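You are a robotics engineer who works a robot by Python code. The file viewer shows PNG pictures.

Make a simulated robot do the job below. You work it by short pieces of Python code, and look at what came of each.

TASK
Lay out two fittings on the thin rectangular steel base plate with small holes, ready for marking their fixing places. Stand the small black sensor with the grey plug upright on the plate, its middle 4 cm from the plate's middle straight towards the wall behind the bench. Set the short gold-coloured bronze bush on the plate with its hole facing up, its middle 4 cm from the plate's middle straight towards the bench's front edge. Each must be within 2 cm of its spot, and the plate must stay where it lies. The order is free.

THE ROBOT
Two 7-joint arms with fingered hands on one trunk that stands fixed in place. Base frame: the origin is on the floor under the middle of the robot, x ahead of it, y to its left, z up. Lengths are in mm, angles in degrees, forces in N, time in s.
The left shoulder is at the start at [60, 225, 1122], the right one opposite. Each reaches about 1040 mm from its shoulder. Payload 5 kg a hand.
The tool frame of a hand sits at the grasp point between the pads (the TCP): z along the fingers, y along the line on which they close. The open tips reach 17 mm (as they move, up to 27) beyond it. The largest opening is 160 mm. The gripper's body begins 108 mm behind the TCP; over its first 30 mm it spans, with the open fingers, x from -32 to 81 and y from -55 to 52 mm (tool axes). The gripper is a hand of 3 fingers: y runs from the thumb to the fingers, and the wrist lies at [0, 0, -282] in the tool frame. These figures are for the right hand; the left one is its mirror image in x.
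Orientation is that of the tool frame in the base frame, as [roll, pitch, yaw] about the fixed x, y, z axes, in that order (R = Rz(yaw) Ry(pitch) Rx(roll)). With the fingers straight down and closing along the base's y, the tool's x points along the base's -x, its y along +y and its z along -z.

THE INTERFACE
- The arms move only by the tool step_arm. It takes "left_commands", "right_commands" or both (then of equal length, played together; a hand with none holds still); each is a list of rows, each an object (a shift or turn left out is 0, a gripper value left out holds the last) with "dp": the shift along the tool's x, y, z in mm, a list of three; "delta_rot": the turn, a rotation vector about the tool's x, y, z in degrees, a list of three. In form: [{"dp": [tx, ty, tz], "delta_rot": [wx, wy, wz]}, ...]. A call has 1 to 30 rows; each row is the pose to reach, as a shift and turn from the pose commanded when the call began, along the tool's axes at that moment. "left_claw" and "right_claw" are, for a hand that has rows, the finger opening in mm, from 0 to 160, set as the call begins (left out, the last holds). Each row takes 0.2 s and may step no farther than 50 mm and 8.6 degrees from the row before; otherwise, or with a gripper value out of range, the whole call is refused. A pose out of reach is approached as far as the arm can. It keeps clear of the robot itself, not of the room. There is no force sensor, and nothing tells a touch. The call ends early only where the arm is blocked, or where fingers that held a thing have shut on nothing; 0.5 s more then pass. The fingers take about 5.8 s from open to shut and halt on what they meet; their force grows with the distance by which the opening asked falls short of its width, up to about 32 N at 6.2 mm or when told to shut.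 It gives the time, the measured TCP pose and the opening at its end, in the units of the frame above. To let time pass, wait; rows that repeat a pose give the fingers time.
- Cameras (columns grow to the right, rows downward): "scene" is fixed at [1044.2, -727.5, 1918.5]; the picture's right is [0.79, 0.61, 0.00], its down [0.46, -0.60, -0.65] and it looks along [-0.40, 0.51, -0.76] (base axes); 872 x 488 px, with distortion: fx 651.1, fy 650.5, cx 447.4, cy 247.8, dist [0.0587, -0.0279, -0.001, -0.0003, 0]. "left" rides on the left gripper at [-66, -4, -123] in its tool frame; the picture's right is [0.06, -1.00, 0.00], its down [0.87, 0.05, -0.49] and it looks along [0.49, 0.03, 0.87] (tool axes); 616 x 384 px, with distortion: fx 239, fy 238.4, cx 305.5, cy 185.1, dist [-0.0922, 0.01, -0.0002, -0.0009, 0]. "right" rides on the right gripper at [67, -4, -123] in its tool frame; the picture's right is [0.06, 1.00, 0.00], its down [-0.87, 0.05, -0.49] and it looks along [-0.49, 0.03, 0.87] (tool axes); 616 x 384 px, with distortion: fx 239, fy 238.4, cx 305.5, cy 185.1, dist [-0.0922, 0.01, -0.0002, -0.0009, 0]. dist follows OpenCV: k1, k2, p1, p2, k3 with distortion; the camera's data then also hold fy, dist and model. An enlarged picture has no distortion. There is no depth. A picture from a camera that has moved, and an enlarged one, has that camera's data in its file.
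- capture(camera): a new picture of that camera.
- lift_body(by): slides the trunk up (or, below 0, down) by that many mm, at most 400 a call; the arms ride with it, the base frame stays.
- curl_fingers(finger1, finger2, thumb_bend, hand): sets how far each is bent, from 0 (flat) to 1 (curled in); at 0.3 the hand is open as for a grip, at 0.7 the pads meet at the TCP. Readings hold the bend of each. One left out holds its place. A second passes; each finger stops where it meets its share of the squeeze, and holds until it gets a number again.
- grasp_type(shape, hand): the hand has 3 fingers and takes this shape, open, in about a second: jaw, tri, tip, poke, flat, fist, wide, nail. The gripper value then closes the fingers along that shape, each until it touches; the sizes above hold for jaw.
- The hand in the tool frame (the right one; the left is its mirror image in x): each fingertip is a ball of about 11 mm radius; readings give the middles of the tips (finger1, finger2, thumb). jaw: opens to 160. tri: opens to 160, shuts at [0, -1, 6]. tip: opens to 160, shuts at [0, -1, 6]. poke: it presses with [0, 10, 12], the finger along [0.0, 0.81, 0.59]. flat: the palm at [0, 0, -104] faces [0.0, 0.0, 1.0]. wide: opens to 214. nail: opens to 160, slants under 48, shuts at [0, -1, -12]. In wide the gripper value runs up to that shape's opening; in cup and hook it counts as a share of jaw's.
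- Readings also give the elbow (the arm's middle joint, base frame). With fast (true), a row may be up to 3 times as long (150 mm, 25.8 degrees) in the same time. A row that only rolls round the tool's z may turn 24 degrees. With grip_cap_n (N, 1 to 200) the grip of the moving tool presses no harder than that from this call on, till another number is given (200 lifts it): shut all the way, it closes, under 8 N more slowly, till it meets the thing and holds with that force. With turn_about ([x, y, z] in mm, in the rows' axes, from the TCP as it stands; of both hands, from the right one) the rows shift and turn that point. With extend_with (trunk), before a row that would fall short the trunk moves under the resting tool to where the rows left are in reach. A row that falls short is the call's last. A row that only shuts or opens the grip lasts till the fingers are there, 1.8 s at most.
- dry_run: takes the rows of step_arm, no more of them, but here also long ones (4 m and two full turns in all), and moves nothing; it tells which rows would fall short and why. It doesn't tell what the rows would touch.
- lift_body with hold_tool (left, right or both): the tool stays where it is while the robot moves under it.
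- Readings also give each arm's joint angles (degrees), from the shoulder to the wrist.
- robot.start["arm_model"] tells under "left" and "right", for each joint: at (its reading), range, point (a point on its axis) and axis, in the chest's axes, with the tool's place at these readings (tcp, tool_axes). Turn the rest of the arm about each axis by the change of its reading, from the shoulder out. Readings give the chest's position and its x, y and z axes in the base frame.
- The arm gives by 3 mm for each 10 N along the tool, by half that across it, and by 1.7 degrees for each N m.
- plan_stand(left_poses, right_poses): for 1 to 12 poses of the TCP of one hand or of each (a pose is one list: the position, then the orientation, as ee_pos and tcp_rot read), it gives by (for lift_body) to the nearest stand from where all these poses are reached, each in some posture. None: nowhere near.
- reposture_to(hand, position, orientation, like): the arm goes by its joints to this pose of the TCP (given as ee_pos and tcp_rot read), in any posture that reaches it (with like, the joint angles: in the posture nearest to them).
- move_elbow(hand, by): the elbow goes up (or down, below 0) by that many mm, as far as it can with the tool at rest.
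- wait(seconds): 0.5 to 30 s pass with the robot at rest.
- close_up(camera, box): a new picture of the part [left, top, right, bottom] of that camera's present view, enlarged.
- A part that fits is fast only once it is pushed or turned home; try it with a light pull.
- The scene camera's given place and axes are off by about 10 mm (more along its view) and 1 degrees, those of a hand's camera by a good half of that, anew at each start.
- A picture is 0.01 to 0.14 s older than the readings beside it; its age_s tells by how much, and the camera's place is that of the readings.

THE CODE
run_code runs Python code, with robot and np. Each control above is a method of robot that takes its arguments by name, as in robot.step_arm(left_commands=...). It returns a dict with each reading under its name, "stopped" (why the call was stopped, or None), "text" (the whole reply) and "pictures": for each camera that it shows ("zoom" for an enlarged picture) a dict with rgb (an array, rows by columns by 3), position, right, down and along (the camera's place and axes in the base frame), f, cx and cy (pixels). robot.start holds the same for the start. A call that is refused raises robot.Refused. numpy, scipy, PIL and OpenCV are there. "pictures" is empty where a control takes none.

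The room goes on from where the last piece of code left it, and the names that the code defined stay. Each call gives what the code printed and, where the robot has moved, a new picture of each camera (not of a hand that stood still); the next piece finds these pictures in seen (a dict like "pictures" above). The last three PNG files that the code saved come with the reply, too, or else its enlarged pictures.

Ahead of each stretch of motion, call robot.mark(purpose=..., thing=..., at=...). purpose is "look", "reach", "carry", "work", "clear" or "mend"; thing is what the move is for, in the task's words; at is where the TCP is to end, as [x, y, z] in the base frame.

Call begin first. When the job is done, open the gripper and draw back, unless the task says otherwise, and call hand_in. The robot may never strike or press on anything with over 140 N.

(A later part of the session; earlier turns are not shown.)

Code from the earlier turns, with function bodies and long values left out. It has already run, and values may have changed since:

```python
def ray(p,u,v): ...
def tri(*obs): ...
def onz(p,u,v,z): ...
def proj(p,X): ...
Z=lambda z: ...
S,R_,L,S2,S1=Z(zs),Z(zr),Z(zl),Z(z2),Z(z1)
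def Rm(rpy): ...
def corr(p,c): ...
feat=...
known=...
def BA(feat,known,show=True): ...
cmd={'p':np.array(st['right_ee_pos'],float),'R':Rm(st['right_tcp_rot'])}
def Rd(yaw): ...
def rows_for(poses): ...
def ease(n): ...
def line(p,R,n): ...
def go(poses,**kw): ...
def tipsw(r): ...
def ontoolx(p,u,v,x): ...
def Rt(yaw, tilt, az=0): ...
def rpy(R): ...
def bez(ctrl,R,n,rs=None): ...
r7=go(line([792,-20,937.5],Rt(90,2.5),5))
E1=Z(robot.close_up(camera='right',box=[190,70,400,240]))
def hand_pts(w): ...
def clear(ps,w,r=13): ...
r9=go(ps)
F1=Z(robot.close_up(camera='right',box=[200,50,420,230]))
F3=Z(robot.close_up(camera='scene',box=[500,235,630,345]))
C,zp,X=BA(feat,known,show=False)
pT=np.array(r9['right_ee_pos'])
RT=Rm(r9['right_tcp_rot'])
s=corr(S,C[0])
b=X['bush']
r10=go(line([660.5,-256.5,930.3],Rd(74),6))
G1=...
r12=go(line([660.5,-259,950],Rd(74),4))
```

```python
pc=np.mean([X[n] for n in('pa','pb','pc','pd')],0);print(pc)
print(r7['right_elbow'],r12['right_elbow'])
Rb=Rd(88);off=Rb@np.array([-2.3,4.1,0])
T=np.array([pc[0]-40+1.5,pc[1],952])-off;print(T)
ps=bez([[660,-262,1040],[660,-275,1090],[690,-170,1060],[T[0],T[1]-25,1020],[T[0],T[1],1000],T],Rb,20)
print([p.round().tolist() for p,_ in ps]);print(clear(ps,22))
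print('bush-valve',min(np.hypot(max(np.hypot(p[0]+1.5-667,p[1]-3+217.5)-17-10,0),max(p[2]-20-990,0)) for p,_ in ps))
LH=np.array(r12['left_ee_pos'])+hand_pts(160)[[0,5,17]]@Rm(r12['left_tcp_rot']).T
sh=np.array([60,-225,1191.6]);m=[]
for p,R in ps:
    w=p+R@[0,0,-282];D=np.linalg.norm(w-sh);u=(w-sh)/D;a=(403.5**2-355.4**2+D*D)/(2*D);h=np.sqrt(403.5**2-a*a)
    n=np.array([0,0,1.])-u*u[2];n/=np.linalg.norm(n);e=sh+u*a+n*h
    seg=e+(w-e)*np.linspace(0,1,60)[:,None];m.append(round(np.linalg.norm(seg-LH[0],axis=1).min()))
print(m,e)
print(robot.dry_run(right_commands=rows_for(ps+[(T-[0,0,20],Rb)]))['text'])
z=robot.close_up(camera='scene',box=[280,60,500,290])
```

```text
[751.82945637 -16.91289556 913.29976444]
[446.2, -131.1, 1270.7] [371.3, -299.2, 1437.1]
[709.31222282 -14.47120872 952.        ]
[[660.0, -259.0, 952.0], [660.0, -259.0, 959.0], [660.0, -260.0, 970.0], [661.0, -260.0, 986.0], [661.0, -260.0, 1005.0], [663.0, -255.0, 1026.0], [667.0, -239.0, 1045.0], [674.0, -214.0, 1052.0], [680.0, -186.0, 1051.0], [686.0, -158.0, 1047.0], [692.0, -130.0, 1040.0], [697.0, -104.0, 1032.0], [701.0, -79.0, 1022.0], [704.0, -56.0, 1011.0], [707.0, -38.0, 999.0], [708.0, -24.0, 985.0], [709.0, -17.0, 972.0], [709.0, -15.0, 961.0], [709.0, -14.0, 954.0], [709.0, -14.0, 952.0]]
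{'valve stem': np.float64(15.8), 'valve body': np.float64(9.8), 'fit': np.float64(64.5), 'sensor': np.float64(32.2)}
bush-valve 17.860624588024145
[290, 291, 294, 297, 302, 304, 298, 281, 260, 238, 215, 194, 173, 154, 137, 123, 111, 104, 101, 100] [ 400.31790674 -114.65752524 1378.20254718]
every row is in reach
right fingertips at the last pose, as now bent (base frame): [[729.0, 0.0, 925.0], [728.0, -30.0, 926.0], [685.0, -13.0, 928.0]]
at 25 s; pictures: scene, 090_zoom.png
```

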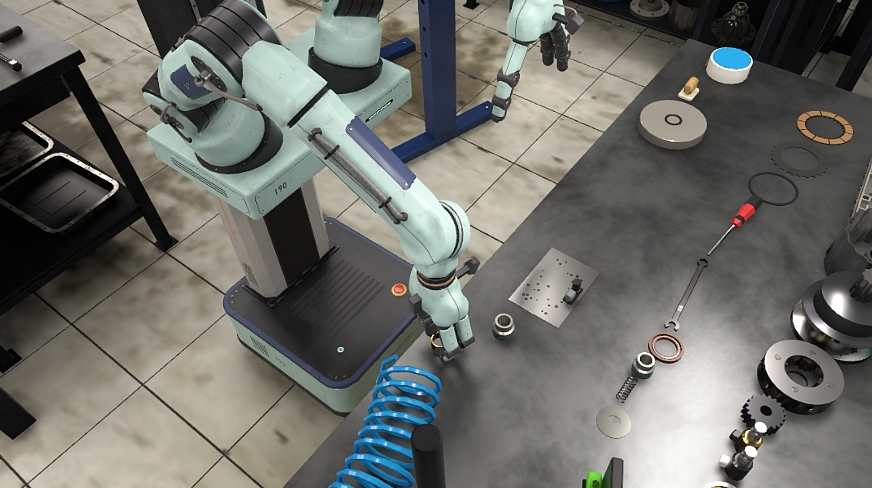

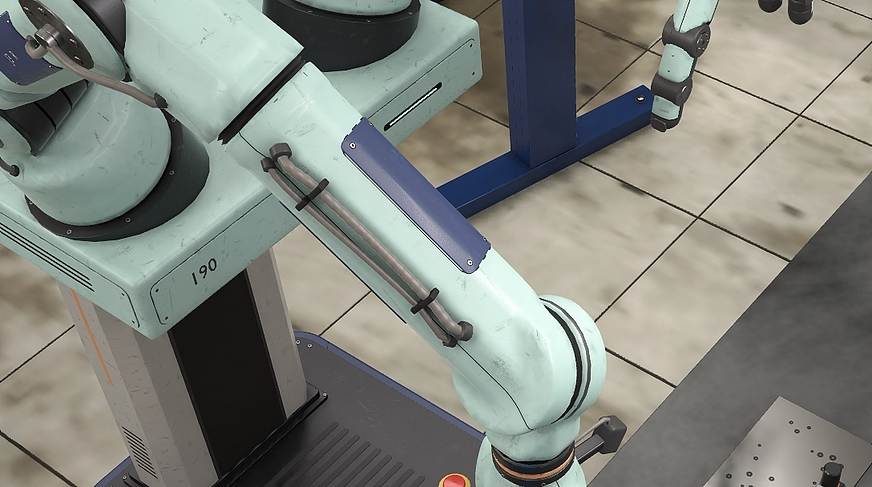

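```python
T=T+[2,0,-4]
ps=bez([[660,-262,1040],[660,-280,1095],[690,-170,1060],[T[0],T[1]-25,1020],[T[0],T[1],1000],T],Rb,20)
robot.mark(purpose='carry',thing='short gold-coloured bronze bush',at=[float(a) for a in T])
r13=go(ps)
I1=Z(robot.close_up(camera='right',box=[200,70,420,250]))
I2=Z(robot.close_up(camera='right',box=[220,0,520,260]))
I3=Z(robot.close_up(camera='scene',box=[480,225,620,345]))
```

```text
stopped None t 29.3 [708.3, -15.4, 947.0] [179.9, 0.0, 87.9] w 22.3 [[15.3, 19.9, 7.1], [-14.7, 20.7, 5.6], [-0.2, -22.3, 3.8]] [0.65, 0.65, 0.64] [-20.2, 63.7, -4.6, 63.2, -36.9, 71.4, 9.7]
at 29 s; pictures: scene, right, 093_zoom.png, 094_zoom.png, 095_zoom.png
```

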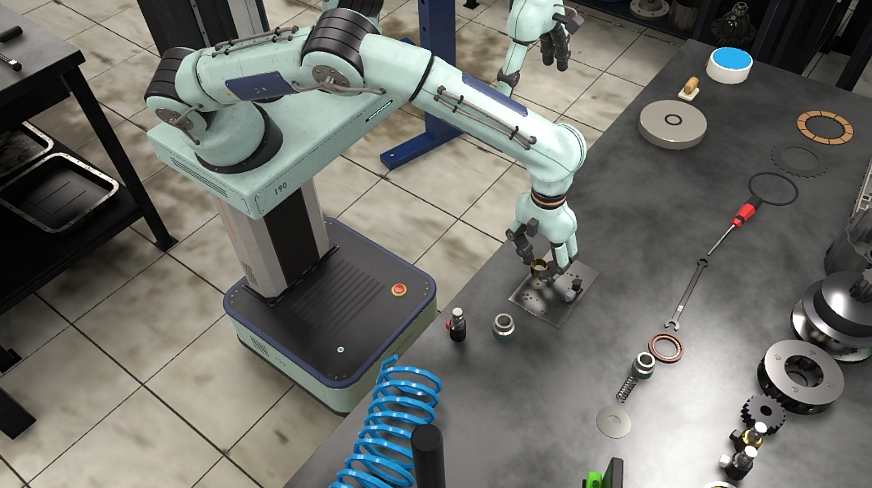

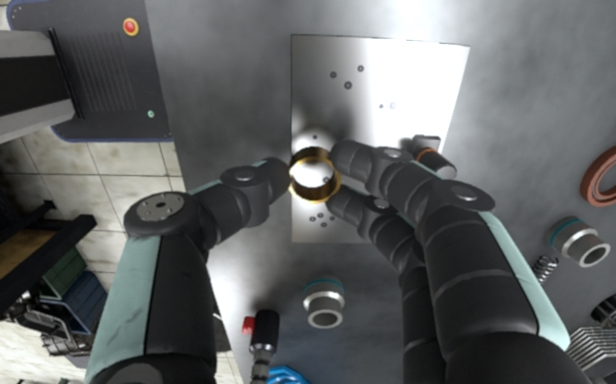

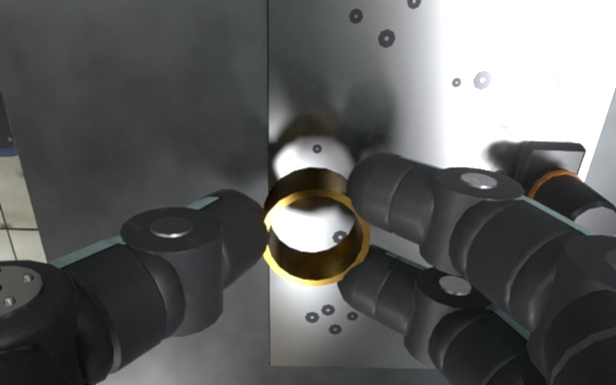

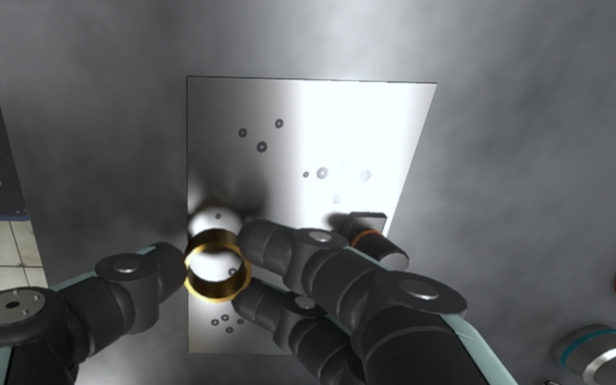

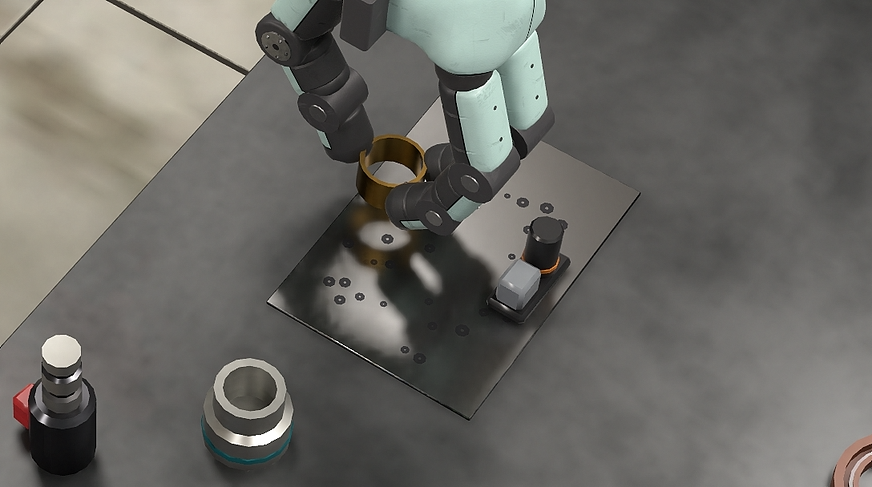

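```python
bb=tri((corr(I1,C[1]),316,238),(corr(I3,C[0]),393,161));print(bb)
i2=corr(I2,C[1]);print(onz(i2,187,76,zp),onz(i2,438,83,zp),onz(i2,189,353,zp))
T2=np.array([cmd['p'][0]+1.0,cmd['p'][1]+0.5,932.6])
robot.mark(purpose='carry',thing='short gold-coloured bronze bush',at=[float(a) for a in T2])
r14=go(line(T2,Rb,5))
J1=Z(robot.close_up(camera='right',box=[200,70,420,250]))
J3=Z(robot.close_up(camera='scene',box=[480,225,620,345]))
```

```text
(array([712.1, -15.7, 947.7]), [0.2, 0.2])
[696.9  62.1 913.3] [806.6  61.5 913.3] [696.4 -97.9 913.3]
stopped None t 30.7 [711.7, -13.1, 932.7] [179.9, 0.0, 88.0] w 22.3 [[15.3, 19.9, 7.1], [-14.7, 20.7, 5.6], [-0.2, -22.3, 3.8]] [0.65, 0.65, 0.64] [-19.1, 64.8, -3.1, 63.3, -38.3, 70.1, 11.1]
at 31 s; pictures: scene, right, 098_zoom.png, 099_zoom.png
```

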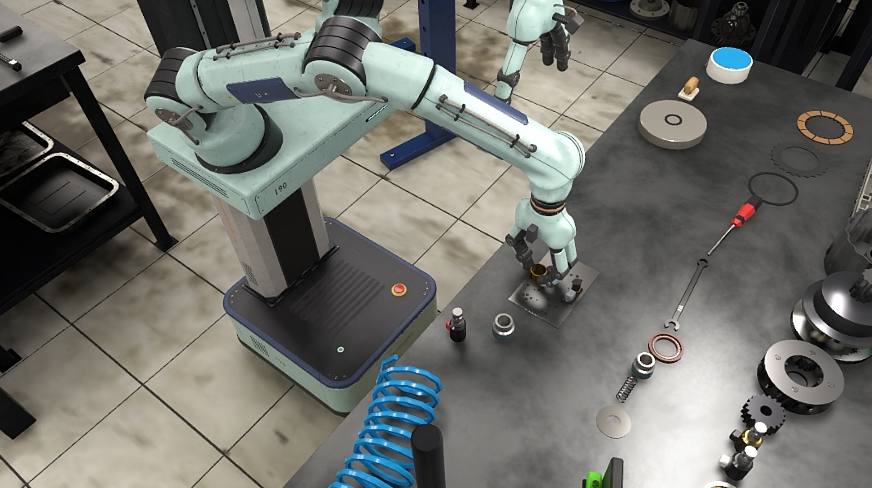

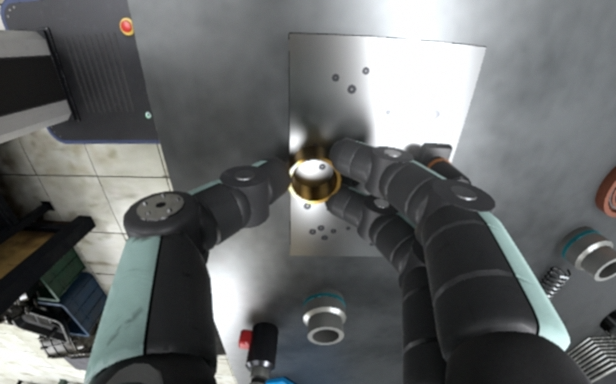

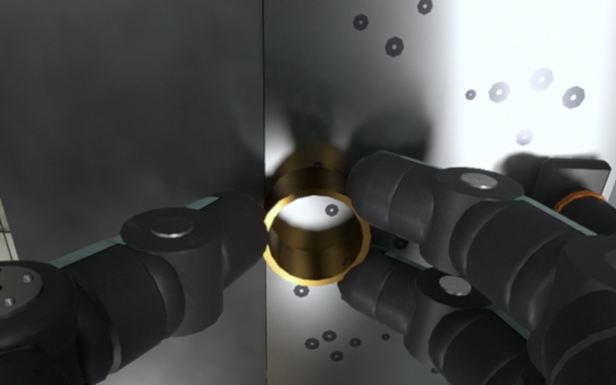

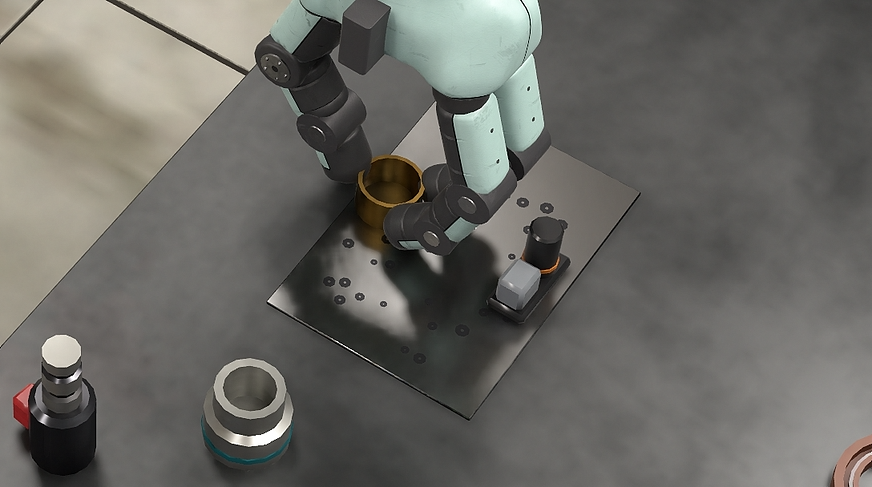

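```python
robot.mark(purpose='clear',thing='short gold-coloured bronze bush',at=[680,-110,1090])
r15=go([(cmd['p']+[0,0,-0.6],cmd['R'])],right_claw=48)
K1=Z(robot.close_up(camera='right',box=[200,70,420,250]))
p=cmd['p']
ps=bez([p+[0,0,80],p+[0,-10,130],[680,-110,1090]],Rb,11)
d=robot.dry_run(right_commands=rows_for(ps))['text'];print(d,clear(ps,48))
if d.startswith('every row') and r15['right_grip_width']>42:
    r16=go(ps)
    K2=Z(robot.close_up(camera='scene',box=[480,230,630,350]))
    K3=Z(robot.close_up(camera='scene',box=[410,290,540,390]))
```

```text
stopped None t 32.1 [711.8, -13.2, 932.5] [179.9, 0.0, 87.9] w 47.1 [[14.4, 34.4, 6.3], [-14.9, 33.5, 6.7], [-0.1, -36.2, 5.5]] [0.58, 0.58, 0.58] [-19.1, 64.8, -3.1, 63.2, -38.3, 70.1, 11.1]
every row is in reach
right fingertips at the last pose, as now bent (base frame): [[714.0, -96.0, 1083.0], [713.0, -126.0, 1084.0], [643.0, -109.0, 1085.0]] {'valve stem': np.float64(120.3), 'valve body': np.float64(140.1), 'fit': np.float64(96.5), 'sensor': np.float64(11.3)}
stopped None t 35.0 [679.8, -111.3, 1089.2] [179.9, 0.0, 87.9] w 47.8 [[15.3, 33.9, 6.4], [-14.9, 33.5, 6.7], [-0.1, -36.2, 5.5]] [0.58, 0.58, 0.58] [-18.2, 45.0, -5.1, 72.6, -40.2, 81.2, 0.3]
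at 35 s; pictures: scene, right, 102_zoom.png, 105_zoom.png, 106_zoom.png
```

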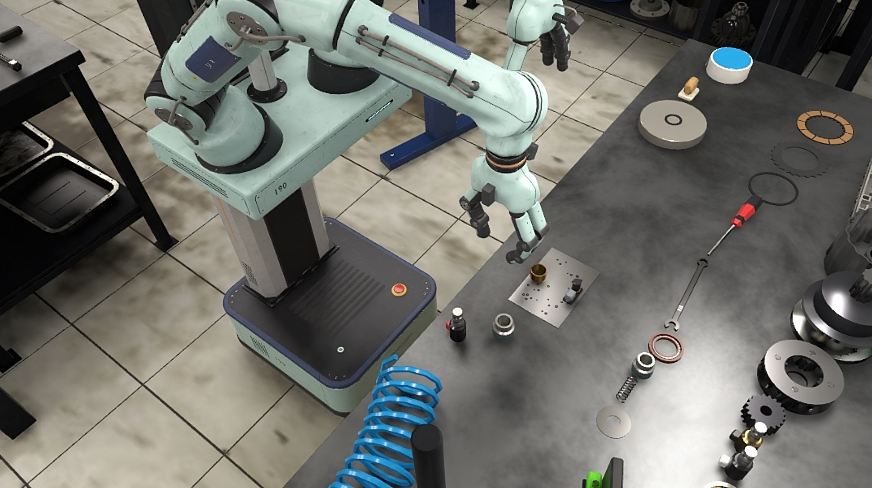

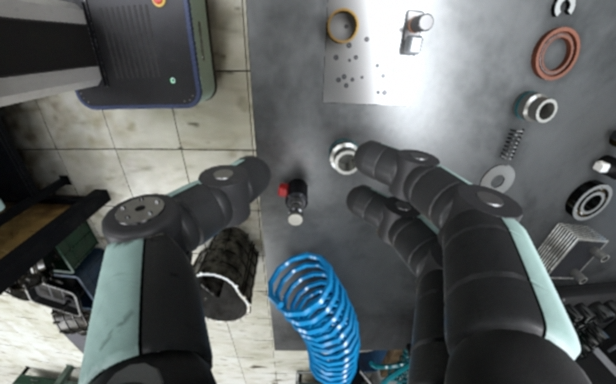

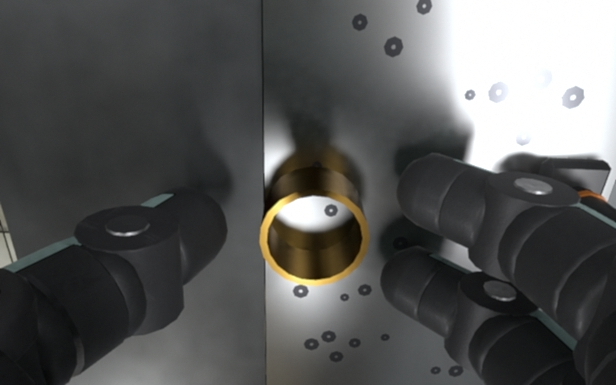

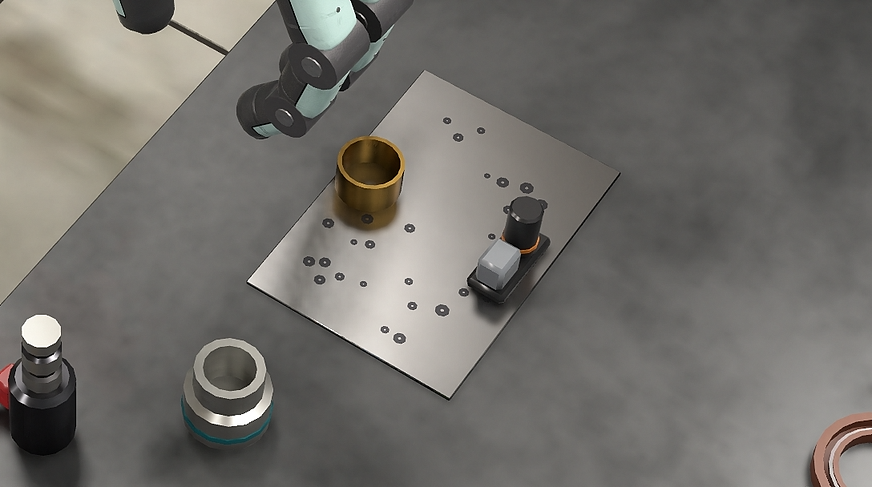

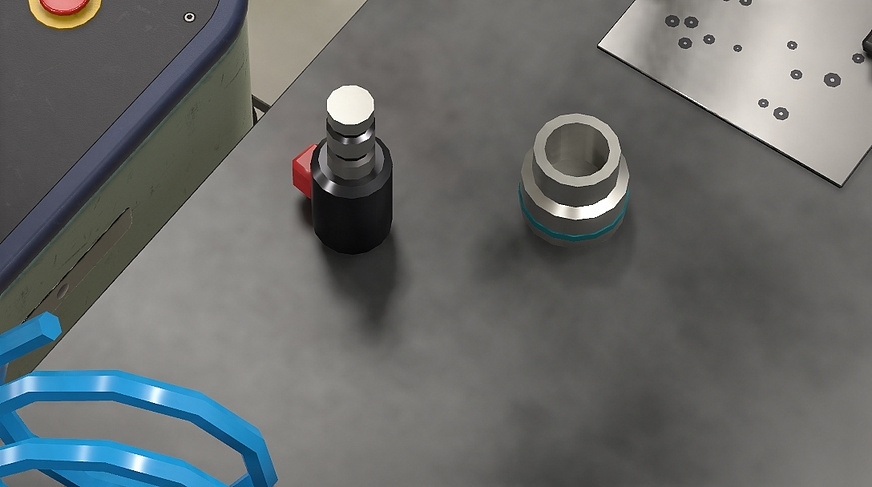

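```python
k2=corr(K2,C[0])
pcf=np.mean([onz(k2,u,v,zp) for u,v in((424,70),(247,282),(449,398),(620,173))],0)
bf=tri((k2,370.5,162),(corr(K1,C[1]),314.5,238))[0]
sf=(onz(k2,468,281,zp+4)+onz(k2,550,241,zp+4))/2
print('bush',(bf-pcf).round(1),'sensor',(sf-pcf).round(1))
z=robot.close_up(camera='scene',box=[620,30,872,220])
```

```text
bush [-39.1   1.6  18.4] sensor [39.1 -0.1  4. ]
at 35 s; pictures: 108_zoom.png
```

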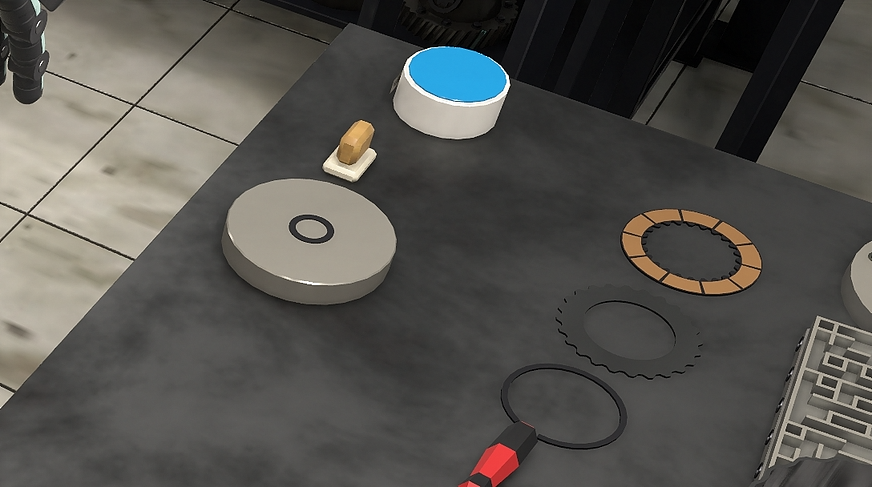

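Request:
hand_in()

```text
Handed in.
```

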